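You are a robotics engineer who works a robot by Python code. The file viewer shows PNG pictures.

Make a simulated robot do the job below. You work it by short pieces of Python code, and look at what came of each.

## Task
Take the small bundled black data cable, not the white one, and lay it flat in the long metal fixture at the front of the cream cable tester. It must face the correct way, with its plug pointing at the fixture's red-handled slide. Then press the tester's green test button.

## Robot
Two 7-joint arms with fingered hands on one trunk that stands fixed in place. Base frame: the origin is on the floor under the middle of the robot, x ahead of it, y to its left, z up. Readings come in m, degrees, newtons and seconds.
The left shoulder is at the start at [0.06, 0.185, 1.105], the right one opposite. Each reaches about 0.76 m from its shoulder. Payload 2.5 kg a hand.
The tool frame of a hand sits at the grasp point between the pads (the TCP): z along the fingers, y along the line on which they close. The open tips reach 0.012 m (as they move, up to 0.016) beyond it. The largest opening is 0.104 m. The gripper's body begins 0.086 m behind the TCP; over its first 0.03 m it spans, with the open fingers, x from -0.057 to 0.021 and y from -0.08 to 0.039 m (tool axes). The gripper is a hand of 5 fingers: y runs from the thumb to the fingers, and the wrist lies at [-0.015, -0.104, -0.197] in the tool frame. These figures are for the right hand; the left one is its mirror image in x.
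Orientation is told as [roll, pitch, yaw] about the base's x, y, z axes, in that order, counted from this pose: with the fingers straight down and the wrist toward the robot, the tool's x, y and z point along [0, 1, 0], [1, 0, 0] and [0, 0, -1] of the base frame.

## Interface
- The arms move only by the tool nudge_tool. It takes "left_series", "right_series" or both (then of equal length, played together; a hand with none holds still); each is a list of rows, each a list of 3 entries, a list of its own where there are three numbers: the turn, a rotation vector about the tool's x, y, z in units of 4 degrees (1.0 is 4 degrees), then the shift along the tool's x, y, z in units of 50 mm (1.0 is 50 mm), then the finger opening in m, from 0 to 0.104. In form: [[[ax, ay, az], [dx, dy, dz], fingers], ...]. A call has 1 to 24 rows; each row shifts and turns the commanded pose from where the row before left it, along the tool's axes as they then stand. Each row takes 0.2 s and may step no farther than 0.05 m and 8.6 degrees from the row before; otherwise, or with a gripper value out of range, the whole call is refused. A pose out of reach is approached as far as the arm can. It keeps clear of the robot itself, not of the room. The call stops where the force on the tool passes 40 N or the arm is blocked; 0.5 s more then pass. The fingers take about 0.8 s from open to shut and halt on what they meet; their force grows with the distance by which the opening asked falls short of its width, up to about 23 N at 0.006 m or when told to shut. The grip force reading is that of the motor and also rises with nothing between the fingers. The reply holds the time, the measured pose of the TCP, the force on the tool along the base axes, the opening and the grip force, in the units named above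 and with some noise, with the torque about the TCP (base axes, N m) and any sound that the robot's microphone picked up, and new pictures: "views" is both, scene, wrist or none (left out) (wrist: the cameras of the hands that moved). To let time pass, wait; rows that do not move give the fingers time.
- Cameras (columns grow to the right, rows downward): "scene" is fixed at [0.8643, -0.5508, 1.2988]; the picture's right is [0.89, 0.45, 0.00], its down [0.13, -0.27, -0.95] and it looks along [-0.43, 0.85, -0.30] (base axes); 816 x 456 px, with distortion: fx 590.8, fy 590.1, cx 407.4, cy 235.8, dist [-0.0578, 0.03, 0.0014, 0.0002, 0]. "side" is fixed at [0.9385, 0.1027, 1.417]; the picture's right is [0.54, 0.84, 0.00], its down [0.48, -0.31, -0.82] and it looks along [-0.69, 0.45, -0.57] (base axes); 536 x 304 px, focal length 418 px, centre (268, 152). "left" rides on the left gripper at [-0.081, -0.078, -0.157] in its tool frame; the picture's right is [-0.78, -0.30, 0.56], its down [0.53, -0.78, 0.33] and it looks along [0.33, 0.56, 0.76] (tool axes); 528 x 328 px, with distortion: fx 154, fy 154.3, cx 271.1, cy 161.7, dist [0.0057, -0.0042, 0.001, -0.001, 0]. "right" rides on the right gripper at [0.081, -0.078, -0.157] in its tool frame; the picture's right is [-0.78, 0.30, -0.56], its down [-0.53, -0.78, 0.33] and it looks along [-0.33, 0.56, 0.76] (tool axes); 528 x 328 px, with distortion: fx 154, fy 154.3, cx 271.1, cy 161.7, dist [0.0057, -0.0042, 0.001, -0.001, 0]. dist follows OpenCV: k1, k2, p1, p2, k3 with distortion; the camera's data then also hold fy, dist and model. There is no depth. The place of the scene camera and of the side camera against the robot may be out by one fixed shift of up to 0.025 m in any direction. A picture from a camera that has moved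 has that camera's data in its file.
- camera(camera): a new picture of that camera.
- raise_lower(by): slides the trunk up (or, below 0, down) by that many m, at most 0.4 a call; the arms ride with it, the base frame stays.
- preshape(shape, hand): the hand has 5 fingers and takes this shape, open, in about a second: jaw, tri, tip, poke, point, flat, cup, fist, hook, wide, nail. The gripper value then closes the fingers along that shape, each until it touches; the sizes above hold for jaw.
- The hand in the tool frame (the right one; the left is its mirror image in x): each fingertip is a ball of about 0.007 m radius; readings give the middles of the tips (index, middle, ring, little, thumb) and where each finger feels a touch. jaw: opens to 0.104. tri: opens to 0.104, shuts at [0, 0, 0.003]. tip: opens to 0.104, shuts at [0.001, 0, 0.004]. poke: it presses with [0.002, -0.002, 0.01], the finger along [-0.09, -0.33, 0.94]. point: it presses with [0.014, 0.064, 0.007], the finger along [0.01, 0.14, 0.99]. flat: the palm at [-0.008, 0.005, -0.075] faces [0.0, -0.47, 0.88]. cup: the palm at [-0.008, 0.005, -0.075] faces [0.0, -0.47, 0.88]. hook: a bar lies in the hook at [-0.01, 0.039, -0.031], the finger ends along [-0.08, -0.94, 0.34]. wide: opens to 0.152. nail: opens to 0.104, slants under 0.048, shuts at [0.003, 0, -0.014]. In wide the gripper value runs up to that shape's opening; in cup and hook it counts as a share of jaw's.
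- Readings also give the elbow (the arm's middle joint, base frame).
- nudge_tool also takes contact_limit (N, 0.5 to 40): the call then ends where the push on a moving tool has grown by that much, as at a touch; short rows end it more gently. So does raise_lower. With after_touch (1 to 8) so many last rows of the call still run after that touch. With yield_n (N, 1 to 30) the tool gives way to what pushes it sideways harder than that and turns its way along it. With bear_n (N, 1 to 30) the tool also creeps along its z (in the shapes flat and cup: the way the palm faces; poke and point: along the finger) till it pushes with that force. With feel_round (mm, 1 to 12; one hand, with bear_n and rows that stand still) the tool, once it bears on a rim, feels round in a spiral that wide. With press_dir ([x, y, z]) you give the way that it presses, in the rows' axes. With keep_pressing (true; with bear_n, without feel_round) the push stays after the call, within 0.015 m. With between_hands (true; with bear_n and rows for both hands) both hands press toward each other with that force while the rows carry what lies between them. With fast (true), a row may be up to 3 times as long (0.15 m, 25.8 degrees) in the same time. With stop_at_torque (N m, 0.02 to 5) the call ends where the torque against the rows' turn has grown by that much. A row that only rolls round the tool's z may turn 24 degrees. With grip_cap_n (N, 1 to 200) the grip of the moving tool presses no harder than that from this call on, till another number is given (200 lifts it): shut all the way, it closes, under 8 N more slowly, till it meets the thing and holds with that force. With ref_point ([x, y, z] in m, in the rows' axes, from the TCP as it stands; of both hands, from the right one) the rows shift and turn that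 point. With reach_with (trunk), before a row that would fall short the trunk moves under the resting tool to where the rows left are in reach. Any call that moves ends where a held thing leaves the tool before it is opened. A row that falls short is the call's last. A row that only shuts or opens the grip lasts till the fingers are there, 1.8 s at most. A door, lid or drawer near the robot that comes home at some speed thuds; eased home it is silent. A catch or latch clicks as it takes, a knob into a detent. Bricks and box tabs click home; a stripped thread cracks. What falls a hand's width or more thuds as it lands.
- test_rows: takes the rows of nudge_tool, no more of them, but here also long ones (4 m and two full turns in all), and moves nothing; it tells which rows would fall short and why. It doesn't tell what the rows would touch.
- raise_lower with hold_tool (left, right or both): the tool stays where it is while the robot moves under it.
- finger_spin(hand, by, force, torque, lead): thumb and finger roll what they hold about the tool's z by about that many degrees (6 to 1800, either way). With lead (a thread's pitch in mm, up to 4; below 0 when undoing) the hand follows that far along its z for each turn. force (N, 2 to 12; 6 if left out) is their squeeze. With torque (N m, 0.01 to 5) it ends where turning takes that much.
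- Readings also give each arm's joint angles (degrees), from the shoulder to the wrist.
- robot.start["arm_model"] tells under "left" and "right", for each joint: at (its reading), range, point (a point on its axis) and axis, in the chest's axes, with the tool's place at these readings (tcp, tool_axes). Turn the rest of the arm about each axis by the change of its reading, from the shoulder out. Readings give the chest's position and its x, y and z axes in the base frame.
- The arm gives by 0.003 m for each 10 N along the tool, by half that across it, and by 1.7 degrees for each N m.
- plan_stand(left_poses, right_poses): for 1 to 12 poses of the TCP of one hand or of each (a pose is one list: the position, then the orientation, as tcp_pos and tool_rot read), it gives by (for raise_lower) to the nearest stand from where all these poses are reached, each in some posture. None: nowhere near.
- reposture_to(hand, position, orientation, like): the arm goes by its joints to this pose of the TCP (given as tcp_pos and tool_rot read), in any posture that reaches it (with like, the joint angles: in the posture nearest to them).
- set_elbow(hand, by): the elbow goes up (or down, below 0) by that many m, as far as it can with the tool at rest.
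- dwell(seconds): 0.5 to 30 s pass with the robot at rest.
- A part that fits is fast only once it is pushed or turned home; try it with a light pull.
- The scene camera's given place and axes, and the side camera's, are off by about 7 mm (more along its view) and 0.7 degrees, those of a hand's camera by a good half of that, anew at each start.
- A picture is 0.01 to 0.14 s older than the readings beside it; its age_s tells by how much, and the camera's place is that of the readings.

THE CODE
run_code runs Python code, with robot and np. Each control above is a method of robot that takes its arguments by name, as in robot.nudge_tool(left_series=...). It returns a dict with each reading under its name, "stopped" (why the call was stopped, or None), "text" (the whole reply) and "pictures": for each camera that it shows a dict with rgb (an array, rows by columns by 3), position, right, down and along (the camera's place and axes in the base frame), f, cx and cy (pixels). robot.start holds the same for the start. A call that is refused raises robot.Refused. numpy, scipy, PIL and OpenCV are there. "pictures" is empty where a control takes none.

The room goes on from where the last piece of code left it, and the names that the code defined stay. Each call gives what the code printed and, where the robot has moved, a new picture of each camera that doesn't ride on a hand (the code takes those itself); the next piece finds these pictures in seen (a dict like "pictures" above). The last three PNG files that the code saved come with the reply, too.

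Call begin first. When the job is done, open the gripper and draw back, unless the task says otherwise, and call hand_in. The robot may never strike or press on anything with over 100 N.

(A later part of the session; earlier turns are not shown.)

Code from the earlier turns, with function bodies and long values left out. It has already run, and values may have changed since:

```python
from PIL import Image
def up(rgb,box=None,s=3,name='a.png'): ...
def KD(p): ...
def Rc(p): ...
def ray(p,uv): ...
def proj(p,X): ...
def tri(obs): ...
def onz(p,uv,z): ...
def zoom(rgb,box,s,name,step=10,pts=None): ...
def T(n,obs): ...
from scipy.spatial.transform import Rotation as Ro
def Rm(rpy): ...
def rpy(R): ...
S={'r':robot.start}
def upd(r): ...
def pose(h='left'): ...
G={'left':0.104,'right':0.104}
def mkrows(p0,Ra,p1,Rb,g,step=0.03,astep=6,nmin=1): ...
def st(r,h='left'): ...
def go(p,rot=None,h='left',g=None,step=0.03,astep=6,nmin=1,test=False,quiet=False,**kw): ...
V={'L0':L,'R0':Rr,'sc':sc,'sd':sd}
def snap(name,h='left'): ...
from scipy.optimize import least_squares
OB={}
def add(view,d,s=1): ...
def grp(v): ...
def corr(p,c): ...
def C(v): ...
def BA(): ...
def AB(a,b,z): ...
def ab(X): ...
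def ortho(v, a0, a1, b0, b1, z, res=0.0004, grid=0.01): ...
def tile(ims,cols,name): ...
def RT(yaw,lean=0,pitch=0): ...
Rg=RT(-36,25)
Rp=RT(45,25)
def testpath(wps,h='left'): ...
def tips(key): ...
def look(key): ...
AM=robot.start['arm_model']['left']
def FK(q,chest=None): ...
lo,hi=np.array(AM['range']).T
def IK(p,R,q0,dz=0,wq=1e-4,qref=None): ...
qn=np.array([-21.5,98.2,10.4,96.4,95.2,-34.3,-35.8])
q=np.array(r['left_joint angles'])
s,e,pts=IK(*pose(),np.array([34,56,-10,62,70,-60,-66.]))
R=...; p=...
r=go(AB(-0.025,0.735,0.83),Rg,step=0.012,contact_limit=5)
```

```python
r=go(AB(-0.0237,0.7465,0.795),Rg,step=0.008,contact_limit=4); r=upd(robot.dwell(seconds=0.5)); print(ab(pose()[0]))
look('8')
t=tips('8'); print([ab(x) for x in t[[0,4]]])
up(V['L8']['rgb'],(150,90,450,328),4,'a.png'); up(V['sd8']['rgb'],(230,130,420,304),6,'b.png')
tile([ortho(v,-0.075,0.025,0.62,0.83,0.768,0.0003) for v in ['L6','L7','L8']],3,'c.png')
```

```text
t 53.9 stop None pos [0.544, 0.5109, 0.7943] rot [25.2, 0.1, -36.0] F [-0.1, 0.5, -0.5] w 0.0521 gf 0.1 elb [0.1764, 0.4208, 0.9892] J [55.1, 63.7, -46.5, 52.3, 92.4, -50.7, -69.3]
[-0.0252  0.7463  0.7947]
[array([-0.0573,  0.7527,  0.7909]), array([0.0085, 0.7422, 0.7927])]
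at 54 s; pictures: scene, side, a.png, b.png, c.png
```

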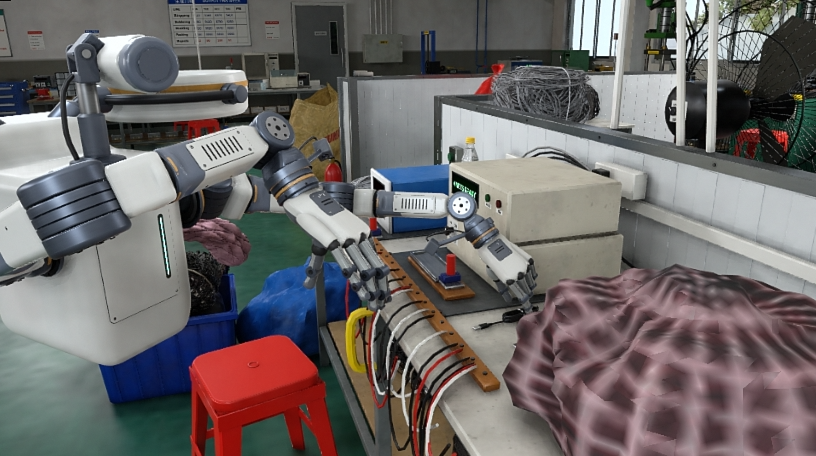

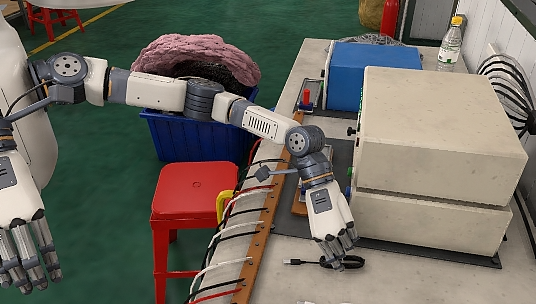

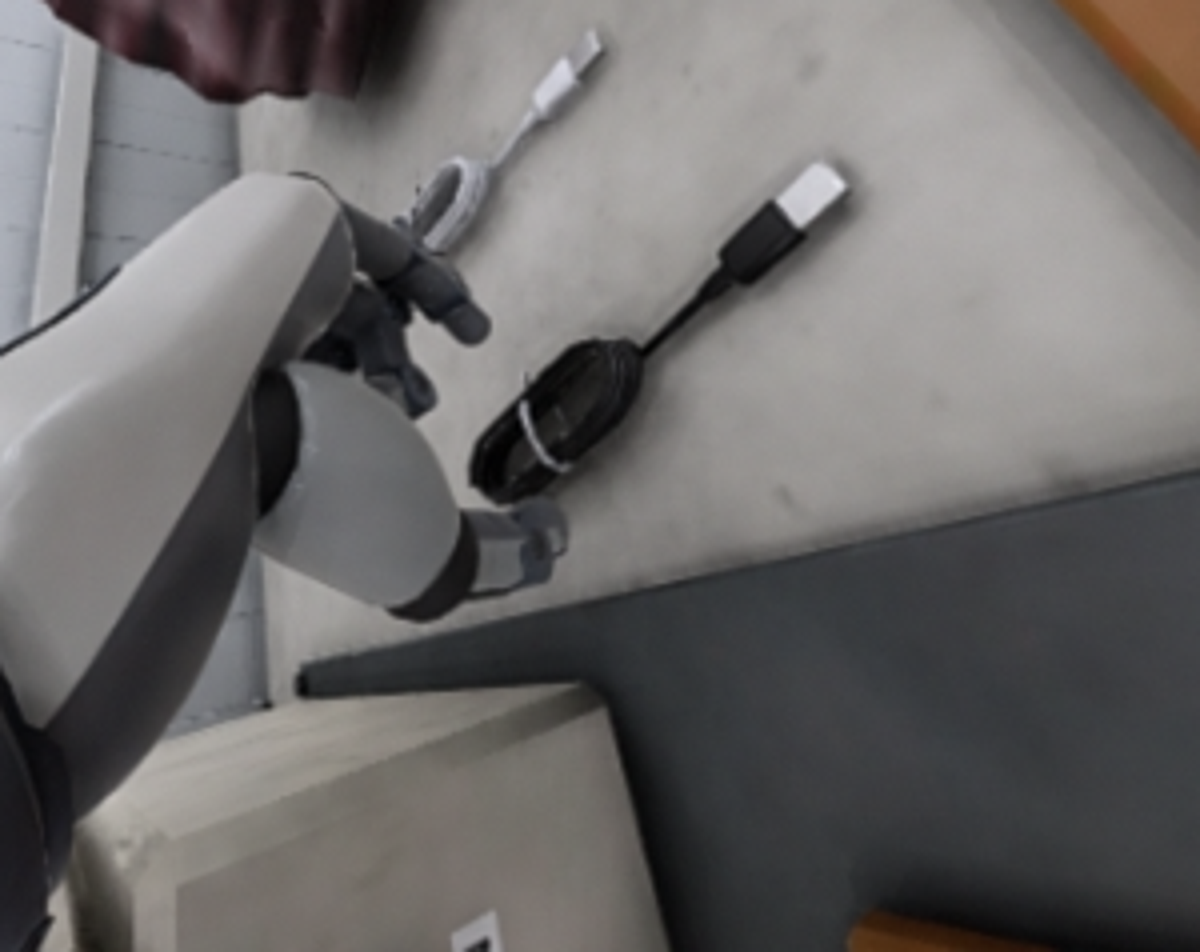

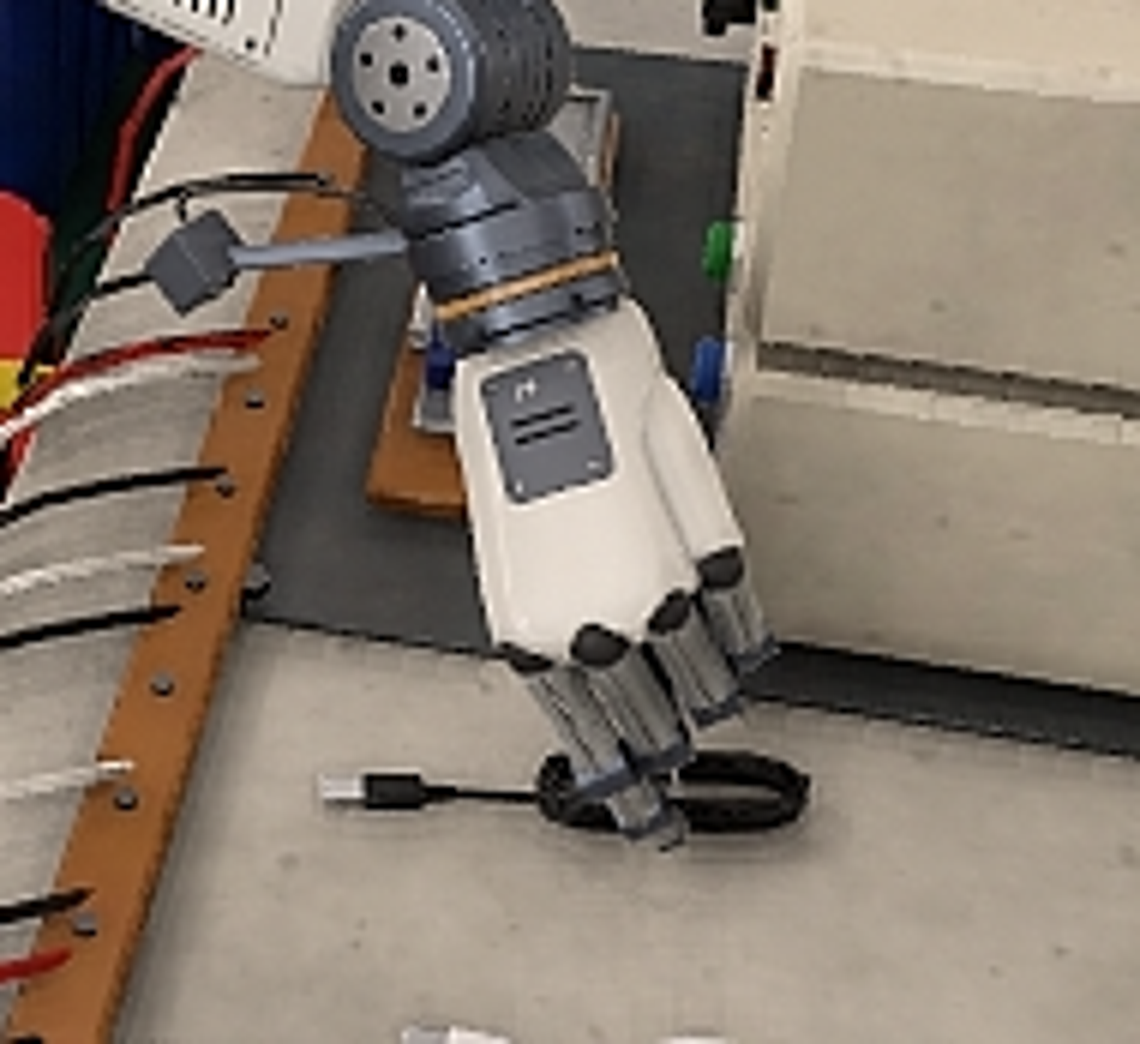

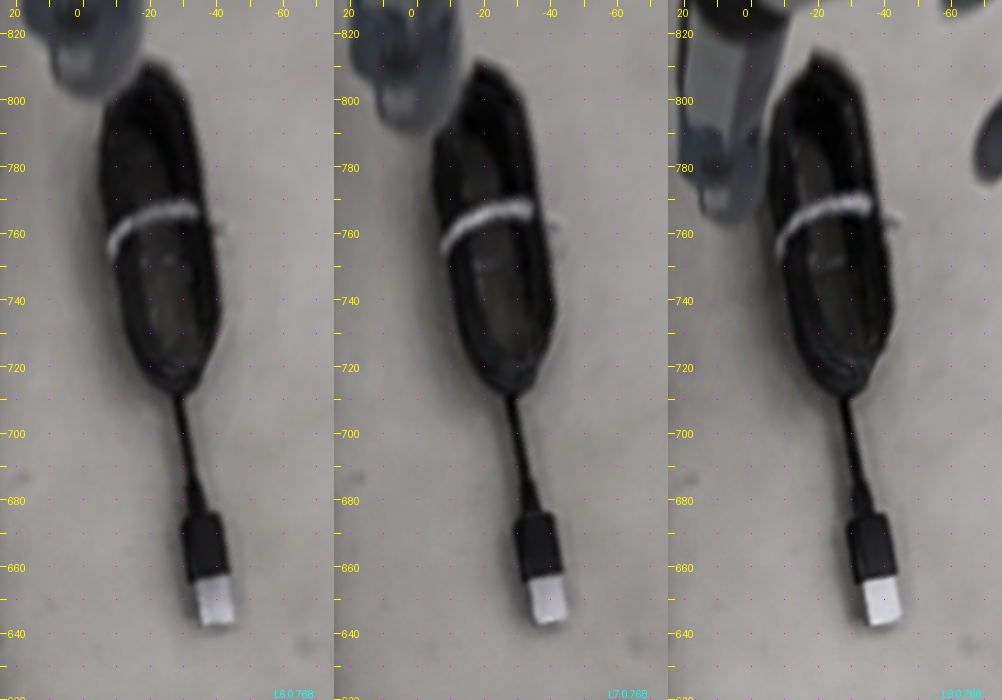

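```python
r=go(AB(-0.0235,0.7465,0.780),Rg,step=0.005,contact_limit=3); print(ab(pose()[0]))
if not r['stopped']:
    r=go(AB(-0.0235,0.7465,0.766),Rg,step=0.001,contact_limit=2.5); print(ab(pose()[0])); print(r['text'][:900])
look('9'); t=tips('9'); print([ab(x) for x in t[[0,4]]])
up(V['L9']['rgb'],(200,110,400,270),6,'a.png')
```

```text
t 55.4 stop None pos [0.5428, 0.5121, 0.7795] rot [24.5, -0.1, -36.3] F [-0.1, 0.5, -0.1] w 0.0521 gf 0.0 elb [0.1778, 0.4177, 0.9777] J [53.5, 62.4, -45.7, 49.8, 94.0, -49.8, -72.0]
[-0.0217  0.7459  0.7795]
t 58.2 stop stopped in row 11 (left hand): the force on the tool changed by as much as was asked; the commanded pose now lies on the row's line, as far along as the tool got pos [0.5446, 0.5109, 0.7737] rot [24.9, -0.4, -36.0] F [-0.4, -0.5, 0.7] w 0.0522 gf 0.1 elb [0.1774, 0.4164, 0.9789] J [52.0, 62.2, -45.3, 50.0, 94.3, -48.2, -72.4]
[-0.0238  0.7464  0.7737]
clock: 58.2
left_tcp_pos: [0.5446, 0.5109, 0.7737]
left_tool_rot: [24.9, -0.4, -36.0]
left_force: [-0.4, -0.5, 0.7]
left_ft_torque: [0.01, 0.03, 0.02]
left_gripper_width: 0.0522
left_grasp_force: 0.1
left_shape: tip
left_fingertips: [[-0.0004, 0.0327, 0.004], [0.0086, -0.004, -0.0472], [0.0244, -0.0078, -0.055], [0.037, -0.0079, -0.0618], [0.0002, -0.0339, 0.0024]]
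left_touch: [-, -, -, -, [-0.0035, -0.0379, 0.0118]]
left_joint angles: [52.0, 62.2, -45.3, 50.0, 94.3, -48.2, -72.4]
left_elbow: [0.1774, 0.4164, 0.9789]
right_tcp_pos: [0.4391, 0.0555, 0.9798]
right_tool_rot: [0.0, -0.1, 0.1]
right_force: [-0.4, -0.3, -0.1]
right_ft_torque: [0.04, 0.0, -0.01]
right_gripper_width: 0.104
right_grasp_force: 0.1
right_shape: jaw
right_fingertips: [[0.0054, 0.0578, 0.0031], [-0.0108, 0.0588, 0.0039], [-0.0275, 0.059, -0.0001], [-0.042, 0.0565, -0.0185], [-0.0004, -0.0597, 0.0019]]
right_joint ang
[array([-0.0559,  0.7528,  0.7701]), array([0.0098, 0.7422, 0.7714])]
at 58 s; pictures: scene, side, a.png
```

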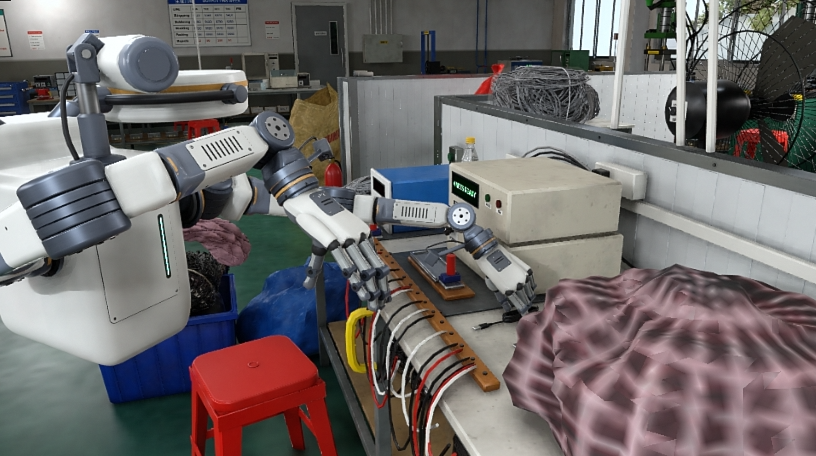

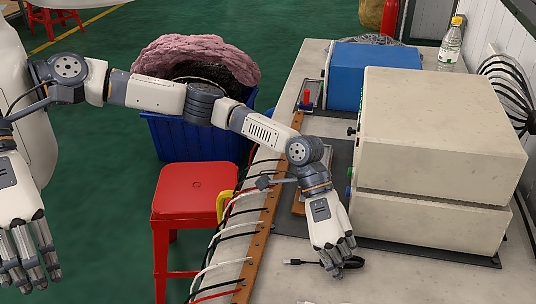

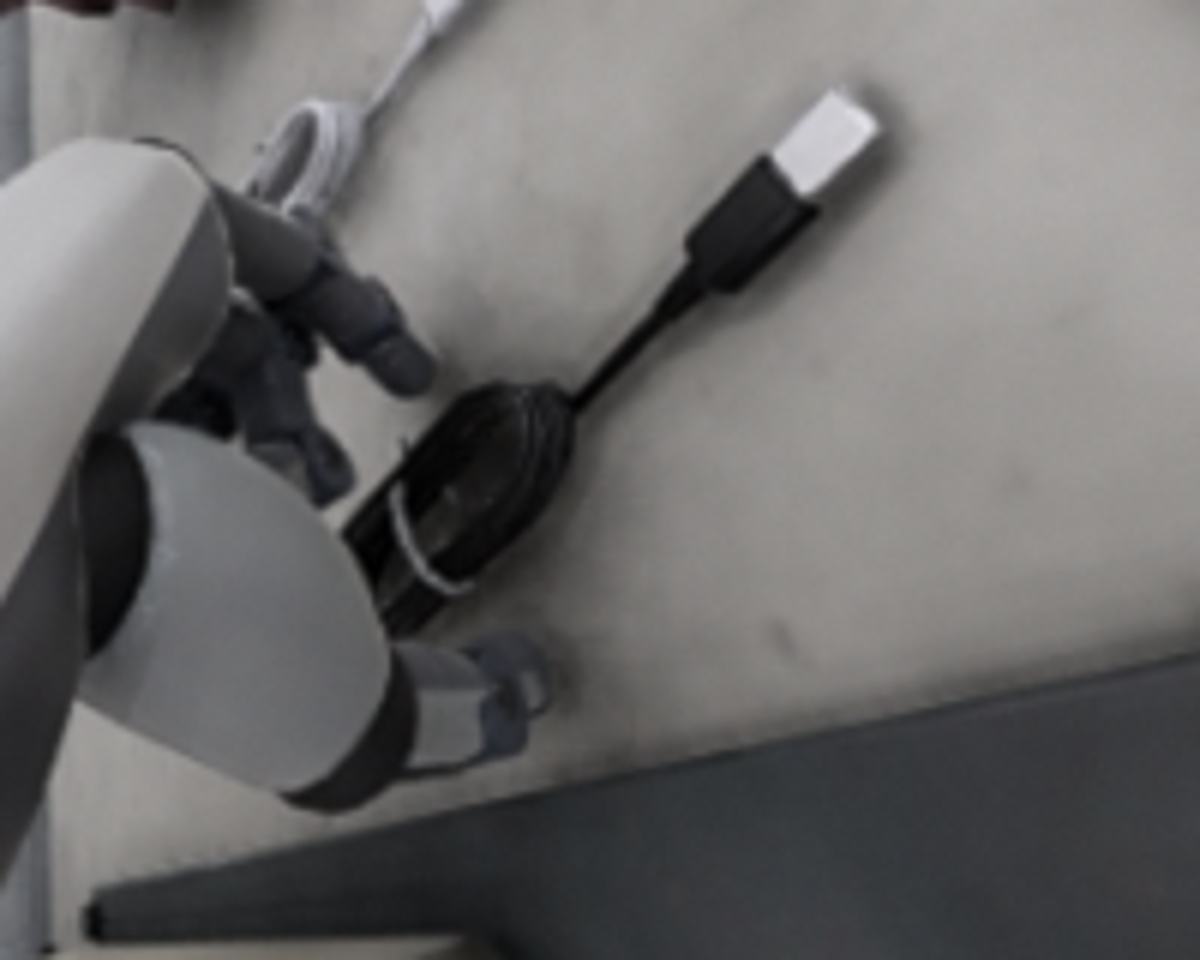

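```python
r=go(AB(-0.0238,0.7465,0.7764),Rg,nmin=2); print(ab(pose()[0]))
for g in [0.044,0.036]:
    r=upd(robot.nudge_tool(left_series=[[[0,0,0],[0,0,0],g]],grip_cap_n=7))
r=upd(robot.nudge_tool(left_series=[[[0,0,0],[0,0,0],0.0]]*2,grip_cap_n=7)); G['left']=0.0
r=upd(robot.nudge_tool(left_series=[[[0,0,0],[0,0,0],0.0]]*3,grip_cap_n=12))
print(r['text'][:700]); print(ab(pose()[0]))
look('10'); up(V['L10']['rgb'],(200,110,400,270),6,'a.png'); up(V['sd10']['rgb'],(270,210,390,300),8,'b.png')
```

```text
t 58.8 stop None pos [0.545, 0.5107, 0.7753] rot [25.2, 0.1, -36.1] F [-0.3, 0.3, 0.4] w 0.0522 gf 0.0 elb [0.1764, 0.4179, 0.9771] J [52.4, 62.5, -45.7, 50.7, 93.4, -48.4, -71.5]
[-0.0243  0.7465  0.7753]
clock: 62.8
left_tcp_pos: [0.5451, 0.5107, 0.7753]
left_tool_rot: [25.2, 0.1, -36.1]
left_force: [0.3, 0.0, 0.3]
left_mean force: [0.25, -0.22, 0.23]
left_ft_torque: [0.0, 0.01, 0.0]
left_gripper_width: 0.0282
left_grasp_force: 12.6
left_shape: tip
left_fingertips: [[0.0004, 0.0213, 0.0045], [0.0088, -0.0024, -0.058], [0.0246, -0.0063, -0.0634], [0.0366, -0.0056, -0.0699], [0.0, -0.0198, 0.0028]]
left_touch: [[0.0, 0.0167, 0.0041], -, -, -, [0.0004, -0.0145, 0.0032]]
left_joint angles: [52.4, 62.5, -45.6, 50.7, 93.5, -48.4, -71.6]
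left_elbow: [0.1764, 0.4179, 0.9771]
right_tcp_pos: [0.4391, 0.0556, 0.9798]
right_tool_rot: [0.0, -0.1, 0.1]
right_force: [0.1, 0.2, 0.0]
right_mean force: [-0.16
[-0.0243  0.7466  0.7753]
at 63 s; pictures: scene, side, a.png, b.png
```

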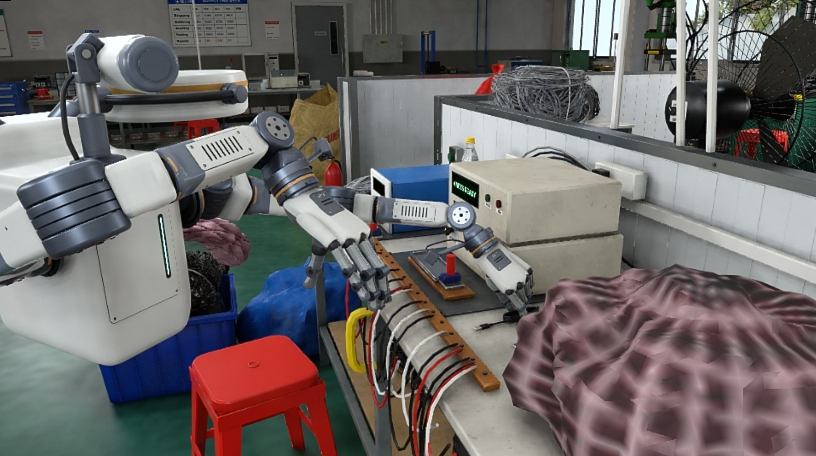

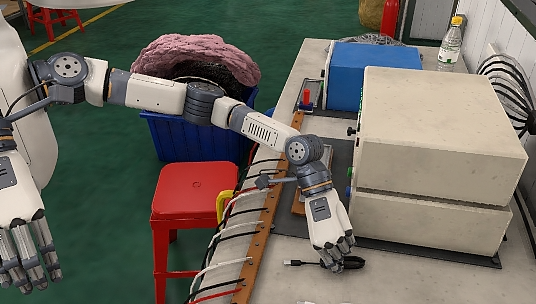

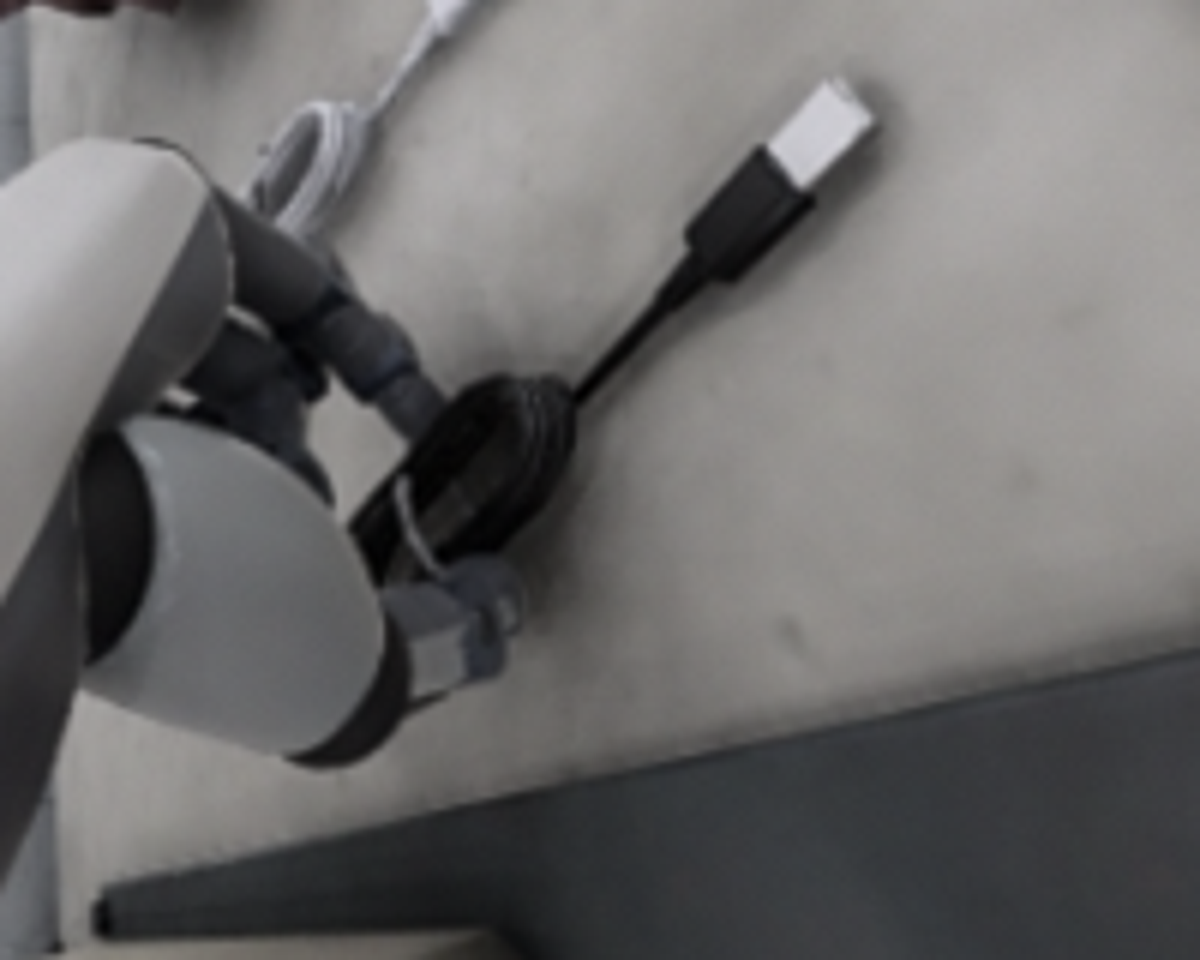

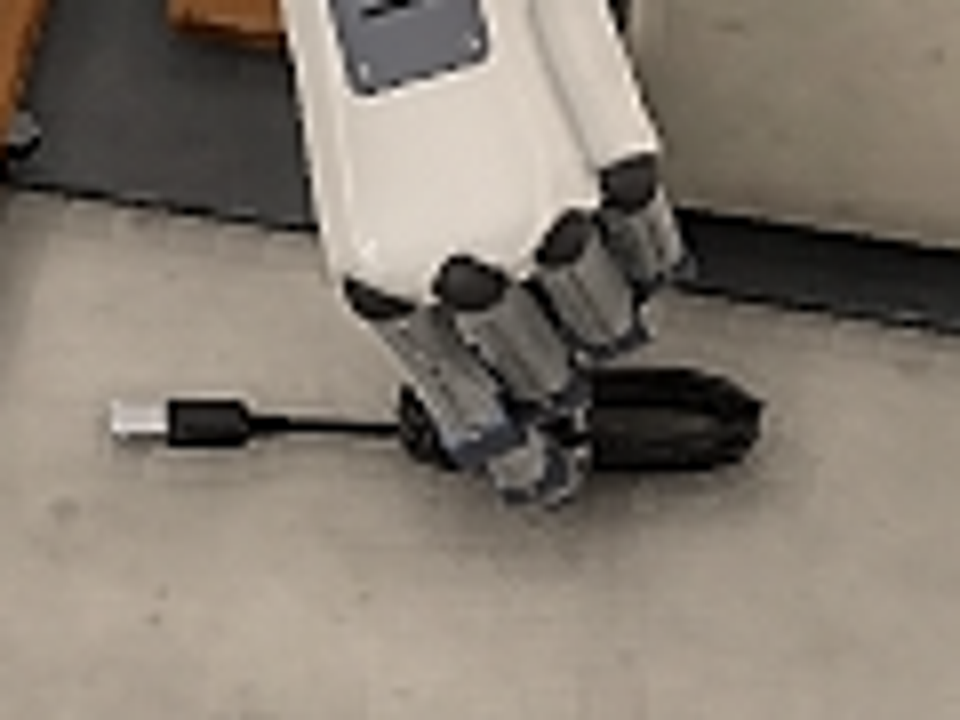

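```python
GRP=pose()
r=go(AB(-0.0243,0.7466,0.805),Rg,step=0.004); r=upd(robot.dwell(seconds=1.0)); print(r['text'][:600])
look('11'); 
tile([Image.fromarray(V[k]['rgb']).crop((220,110,370,250)).resize((750,700),Image.BICUBIC) for k in ['L10','L11']],2,'a.png'); up(V['sc11']['rgb'],(450,260,570,350),8,'b.png')
```

```text
t 64.7 stop None pos [0.5433, 0.51, 0.8051] rot [25.0, 0.2, -35.8] F [-0.3, 1.2, -0.5] w 0.0283 gf 12.2 elb [0.1752, 0.4222, 0.989] J [55.7, 64.3, -45.6, 53.5, 91.0, -52.2, -67.6]
clock: 65.7
left_tcp_pos: [0.5433, 0.5103, 0.8048]
left_tool_rot: [25.0, 0.2, -35.8]
left_force: [-0.1, 0.5, 0.6]
left_mean force: [-0.15, -0.04, -0.16]
left_ft_torque: [-0.01, 0.0, -0.03]
left_gripper_width: 0.0283
left_grasp_force: 12.0
left_shape: tip
left_fingertips: [[0.0004, 0.0213, 0.0045], [0.0092, -0.003, -0.059], [0.0251, -0.0048, -0.0654], [0.0362, -0.0065, -0.0712], [0.0, -0.0198, 0.0028]]
left_touch: [[0.0003, 0.0171, 0.0041], -, -, -, [-0.0005, -0.0154, 0.0034]]
left_joint angles: [55.7, 64.2, -45.6, 53.4, 91.0, -52.1, -67.6]
left_elbow: [0.1752, 0.4222, 0.989]
right_tcp_pos: [0.
at 66 s; pictures: scene, side, a.png, b.png
```

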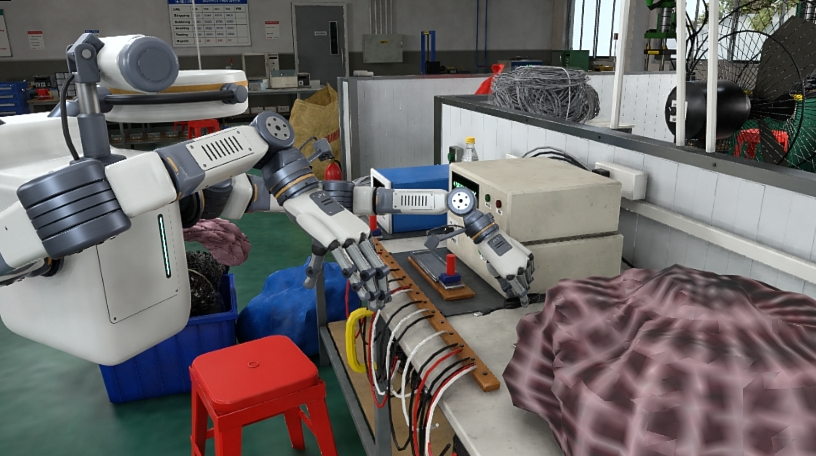

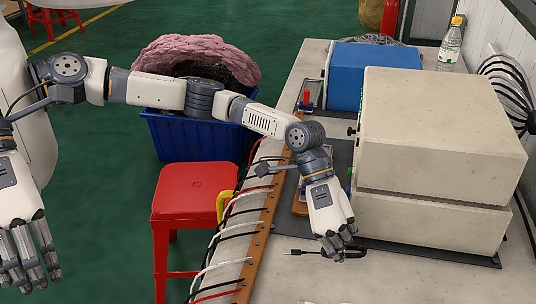

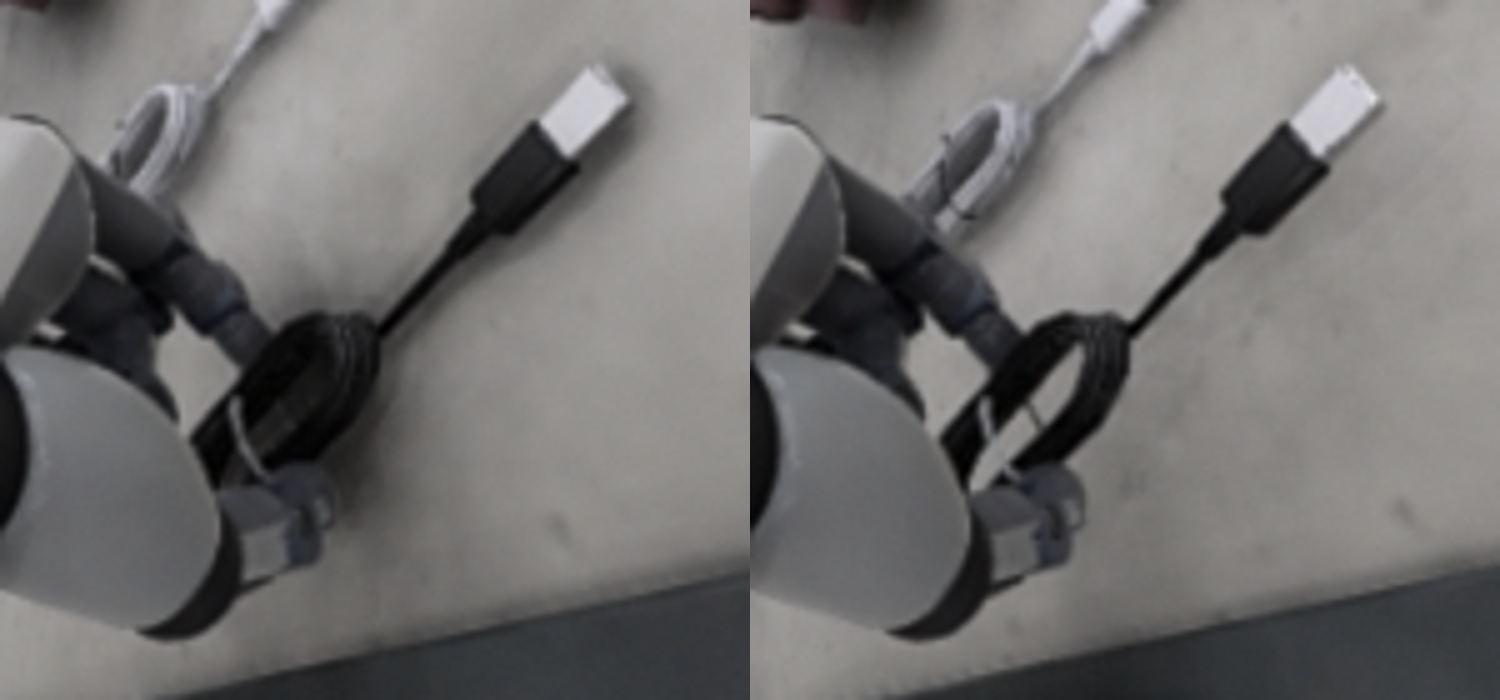

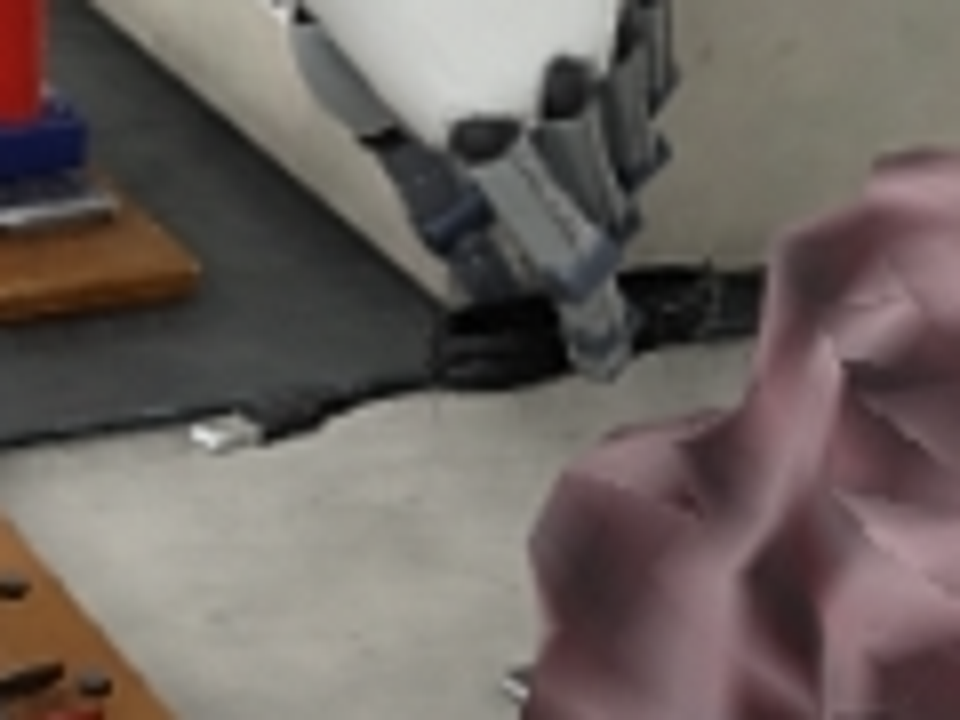

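```python
def plugpx(v,box=(325,115,355,145)):
    im=V[v]['rgb'][box[1]:box[3],box[0]:box[2]].astype(float); return im
r=go(AB(-0.025,0.71,0.86),Rg,step=0.012)
r=go(AB(-0.01,0.64,0.91),Rg,step=0.015)
r=go(AB(0.06,0.63,0.92),RT(5,25),step=0.015,astep=3.5)
r=go(AB(0.17,0.64,0.92),Rp,step=0.015,astep=3.5)
print(r['text'][:500])
look('12'); up(V['L12']['rgb'],None,3,'a.png')
```

```text
t 67.3 stop None pos [0.5196, 0.4852, 0.8591] rot [25.1, 0.2, -35.8] F [0.2, 0.4, -0.3] w 0.0283 gf 11.7 elb [0.1406, 0.4441, 1.0135] J [55.2, 74.1, -44.8, 72.2, 88.3, -55.6, -53.1]
t 69.0 stop None pos [0.46, 0.4456, 0.9115] rot [24.7, -0.1, -36.2] F [0.3, 0.9, 0.2] w 0.0289 gf 12.3 elb [0.0813, 0.4537, 1.0556] J [52.1, 90.5, -43.1, 95.3, 93.0, -55.4, -39.9]
t 71.9 stop None pos [0.4035, 0.489, 0.9196] rot [25.2, -0.2, 5.0] F [0.4, -0.3, -0.8] w 0.028 gf 11.9 elb [0.0492, 0.451, 1.0814] J [49.1, 98.7, -42.6, 110.2, 63.2, -66.3, 16.8]
t 74.7 stop None pos [0.3326, 0.5722, 0.9208] rot [24.8, 0.0, 45.0] F [-1.0, 0.2, -1.0] w 0.028 gf 12.4 elb [0.0462, 0.4565, 1.0849] J [46.8, 99.6, -41.7, 101.7, 54.8, -85.6, 41.8]
clock: 74.7
left_tcp_pos: [0.3326, 0.5722, 0.9208]
left_tool_rot: [24.8, 0.0, 45.0]
left_force: [-1.0, 0.2, -1.0]
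left_ft_torque: [-0.01, 0.0, 0.02]
left_gripper_width: 0.028
left_grasp_force: 12.4
left_shape: tip
left_fingertips: [[0.0004, 0.0213, 0.0045], [0.0092, -0.003, -0.059], [0.0252, -0.0041, -0.0649], [0.0362, -0.0065, -0.0712], [0.0014, -0.0195, 0.0032]]
left_touch: [[0.0001, 0.0172, 0.0046], -, -, -, [0.0015, -0.0153, 0.0031]]
left_joint angles: [46.8, 99.6, -41.7, 101.7, 54.8, -85.6,
at 75 s; pictures: scene, side, a.png
```

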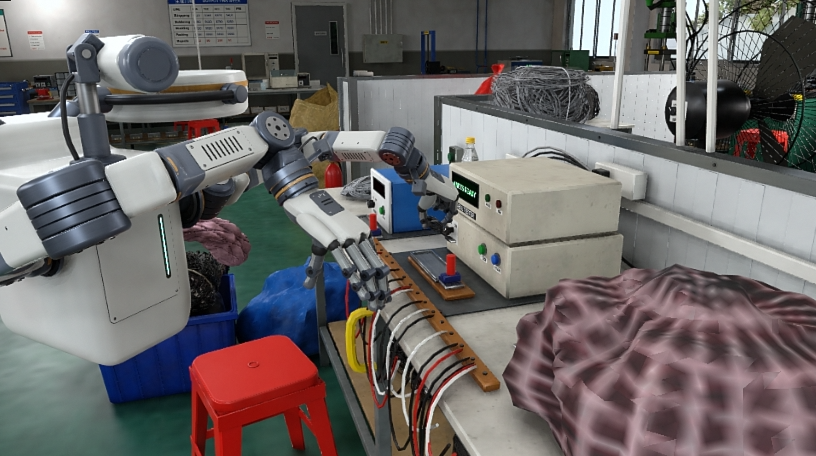

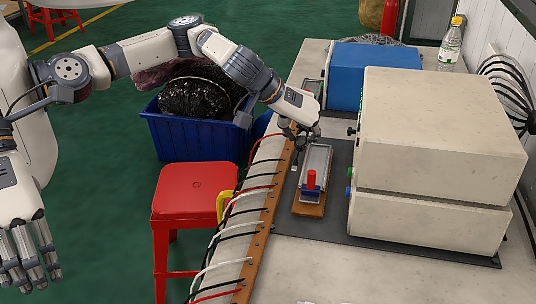

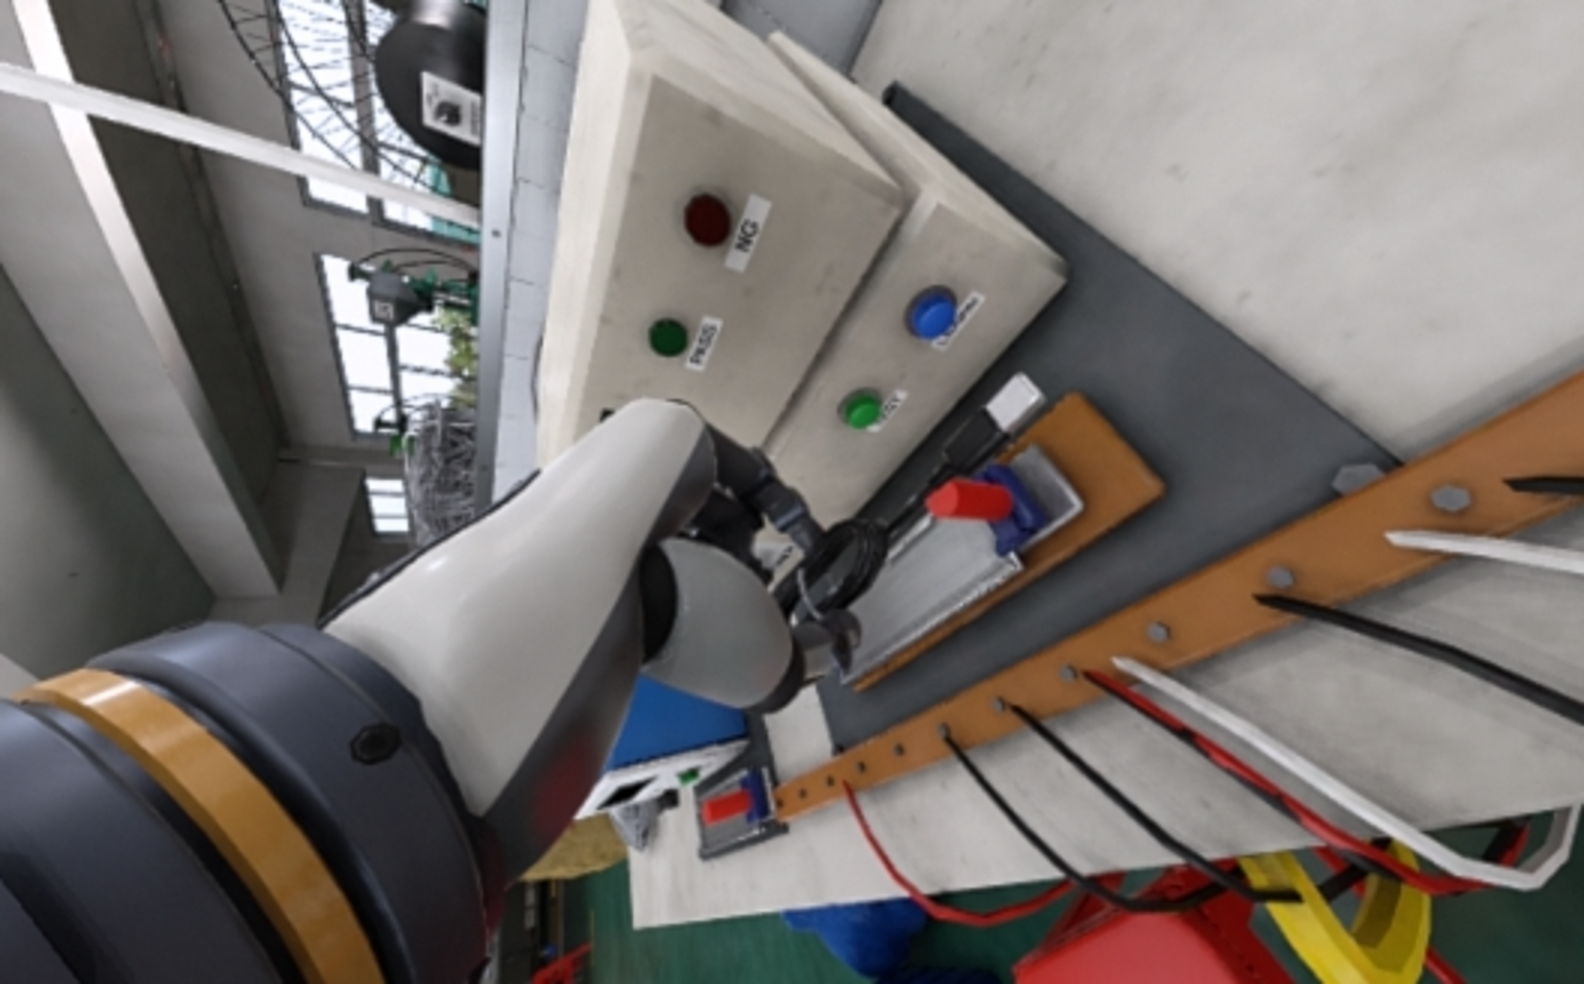

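```python
add('L12',dict(n5=(1451,497),n6=(1280,577),n7=(1158,631),n8=(1069,672),n9=(1001,705),n10=(945,731),n11=(900,750),n12=(862,767),red=(942,499),green=(864,411),blue=(935,314),PASS=(668,338),NG=(708,219),bnR=(1074,391),bnL=(1167,488),tnL=(1020,560)),3)
r=go(AB(0.286,0.665,0.90),Rp,step=0.015)
r=go(AB(0.286,0.671,0.835),Rp,step=0.008,contact_limit=4); r=upd(robot.dwell(seconds=0.5)); print(ab(pose()[0]))
look('13'); up(V['L13']['rgb'],(180,60,460,300),4,'a.png'); up(V['sd13']['rgb'],(250,80,380,230),7,'b.png'); up(V['sc13']['rgb'],(370,190,500,310),8,'c.png')
```

```text
t 76.9 stop None pos [0.2683, 0.6705, 0.8996] rot [25.3, 0.1, 45.2] F [0.4, 0.7, -0.2] w 0.028 gf 12.1 elb [0.007, 0.4436, 1.1088] J [49.8, 110.5, -58.7, 88.2, 63.2, -61.9, 29.8]
t 79.9 stop None pos [0.2714, 0.6794, 0.8346] rot [25.2, 0.2, 45.0] F [0.4, 0.0, -0.6] w 0.0279 gf 11.8 elb [0.0214, 0.4472, 1.0971] J [47.2, 106.6, -67.8, 85.5, 58.8, -52.1, 37.5]
[0.2882 0.6723 0.8347]
at 80 s; pictures: scene, side, a.png, b.png, c.png
```

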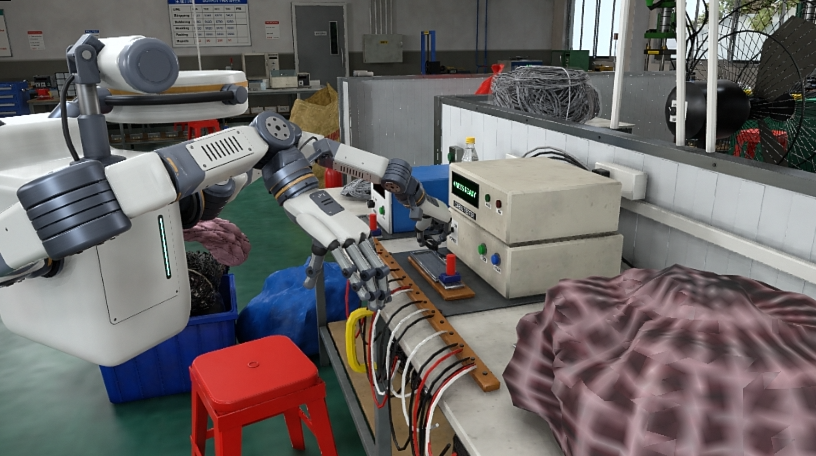

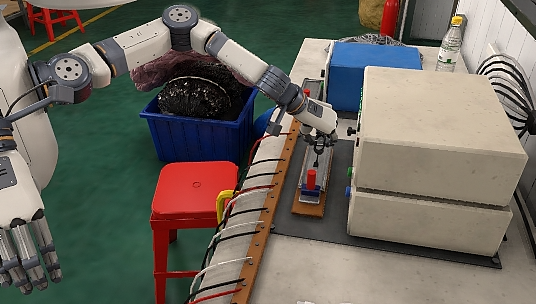

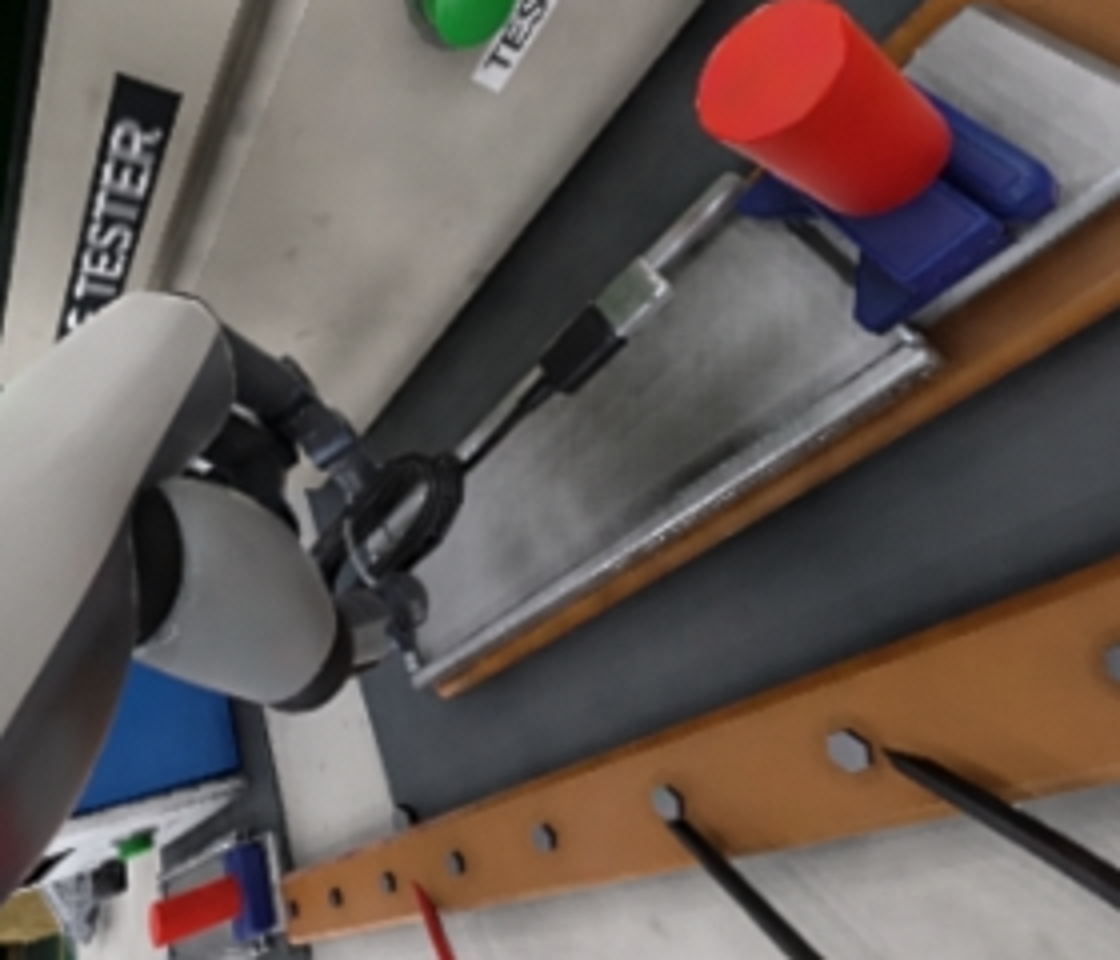

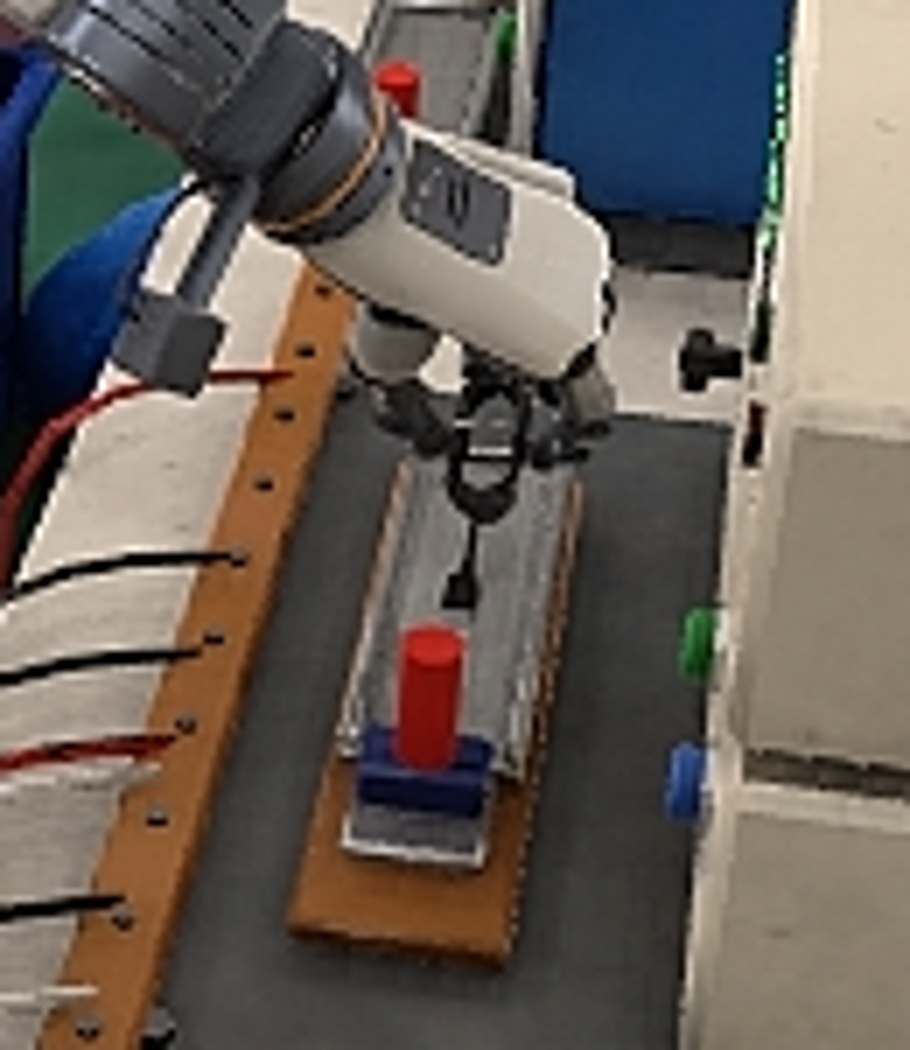

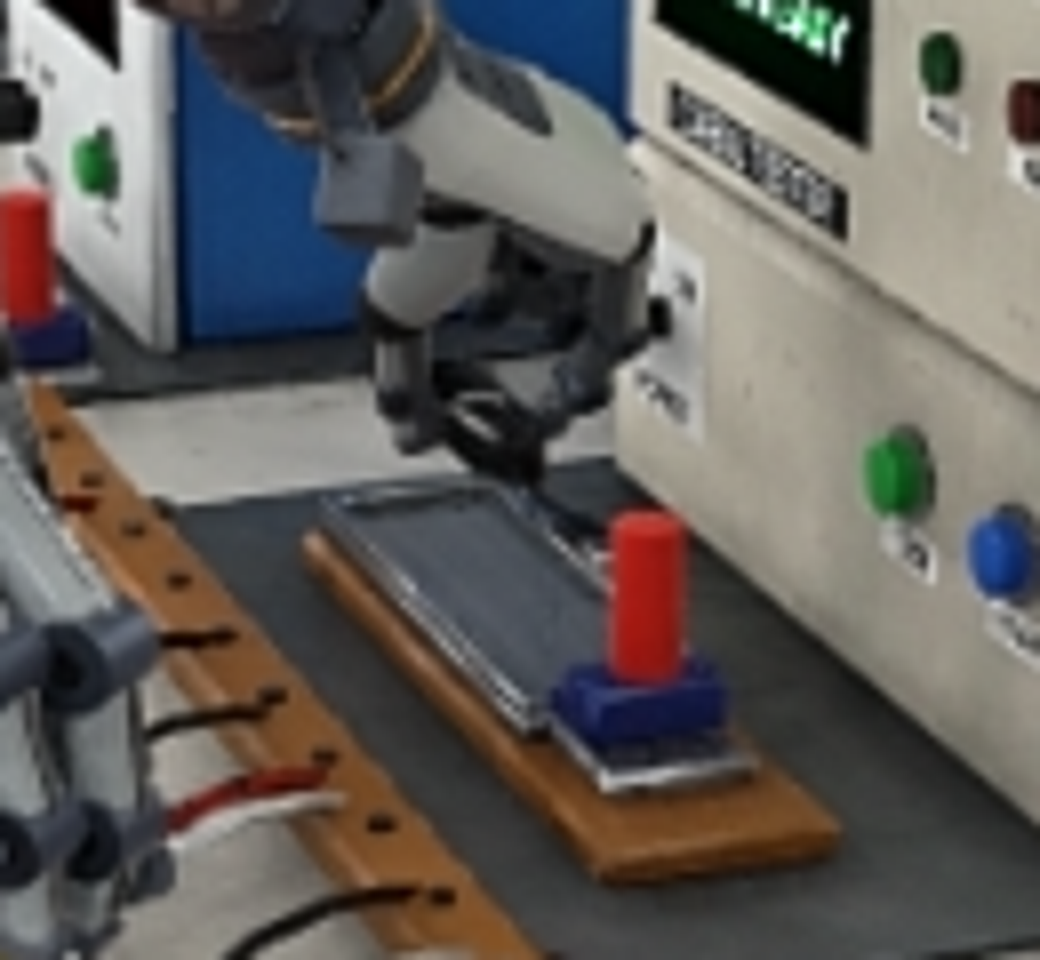

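```python
def addz(view,d,box,s):
    for k,(x,y) in d.items(): OB.setdefault(k,{})[view]=(box[0]+(x+.5)/s-.5,box[1]+(y+.5)/s-.5)
addz('L13',dict(n9=(851,750),n10=(667,802),n11=(543,836),n12=(456,862),red=(770,70)),(180,60),4)
W=BA()
for k in ['green','blue','red','tie','plug','btail','tfR','tfL','tnL','bnL','bnR','n5']: print(k,ab(W[k]))
ims=[ortho('L13',0.14,0.38,0.625,0.715,z,0.0003) for z in [0.826,0.790,0.780]]+[ortho('L12',0.14,0.38,0.625,0.715,0.790,0.0003),ortho('L3',0.14,0.38,0.625,0.715,0.790,0.0003),ortho('sd13',0.14,0.38,0.625,0.715,0.828,0.0003)]
tile(ims,2,'a.png')
```

```text
L [-3.4 -2.9  5.8] [ 0.31 -0.3  -0.02]
R [ 2.1 -5.1 -0.3] [-0.21 -0.2   0.04]
sc [-9.8 -2.4  1.7] [ 0.84  0.82 -0.92]
sd [4.2 2.1 1.1] [ 0.07  0.37 -0.99]
rms 0.47801101945942254
{('tbot', 'L3'): array([-1.4, -0.5]), ('fix4', 'L6'): array([-0.5,  1.7]), ('blue', 'sd'): array([1.2, 0. ])}
green [0.1678 0.7519 0.8477]
blue [0.0984 0.7525 0.8476]
red [0.1481 0.6698 0.8497]
tie [-0.022   0.7552  0.7771]
plug [-0.0415  0.6425  0.7666]
btail [-0.0155  0.7998  0.7718]
tfR [0.3517 0.701  0.7903]
tfL [0.3507 0.6417 0.7921]
tnL [0.1666 0.642  0.7858]
bnL [0.0893 0.6353 0.7762]
bnR [0.0902 0.7034 0.7764]
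n5 [0.0299 0.5844 0.7802]
at 80 s; pictures: a.png
```

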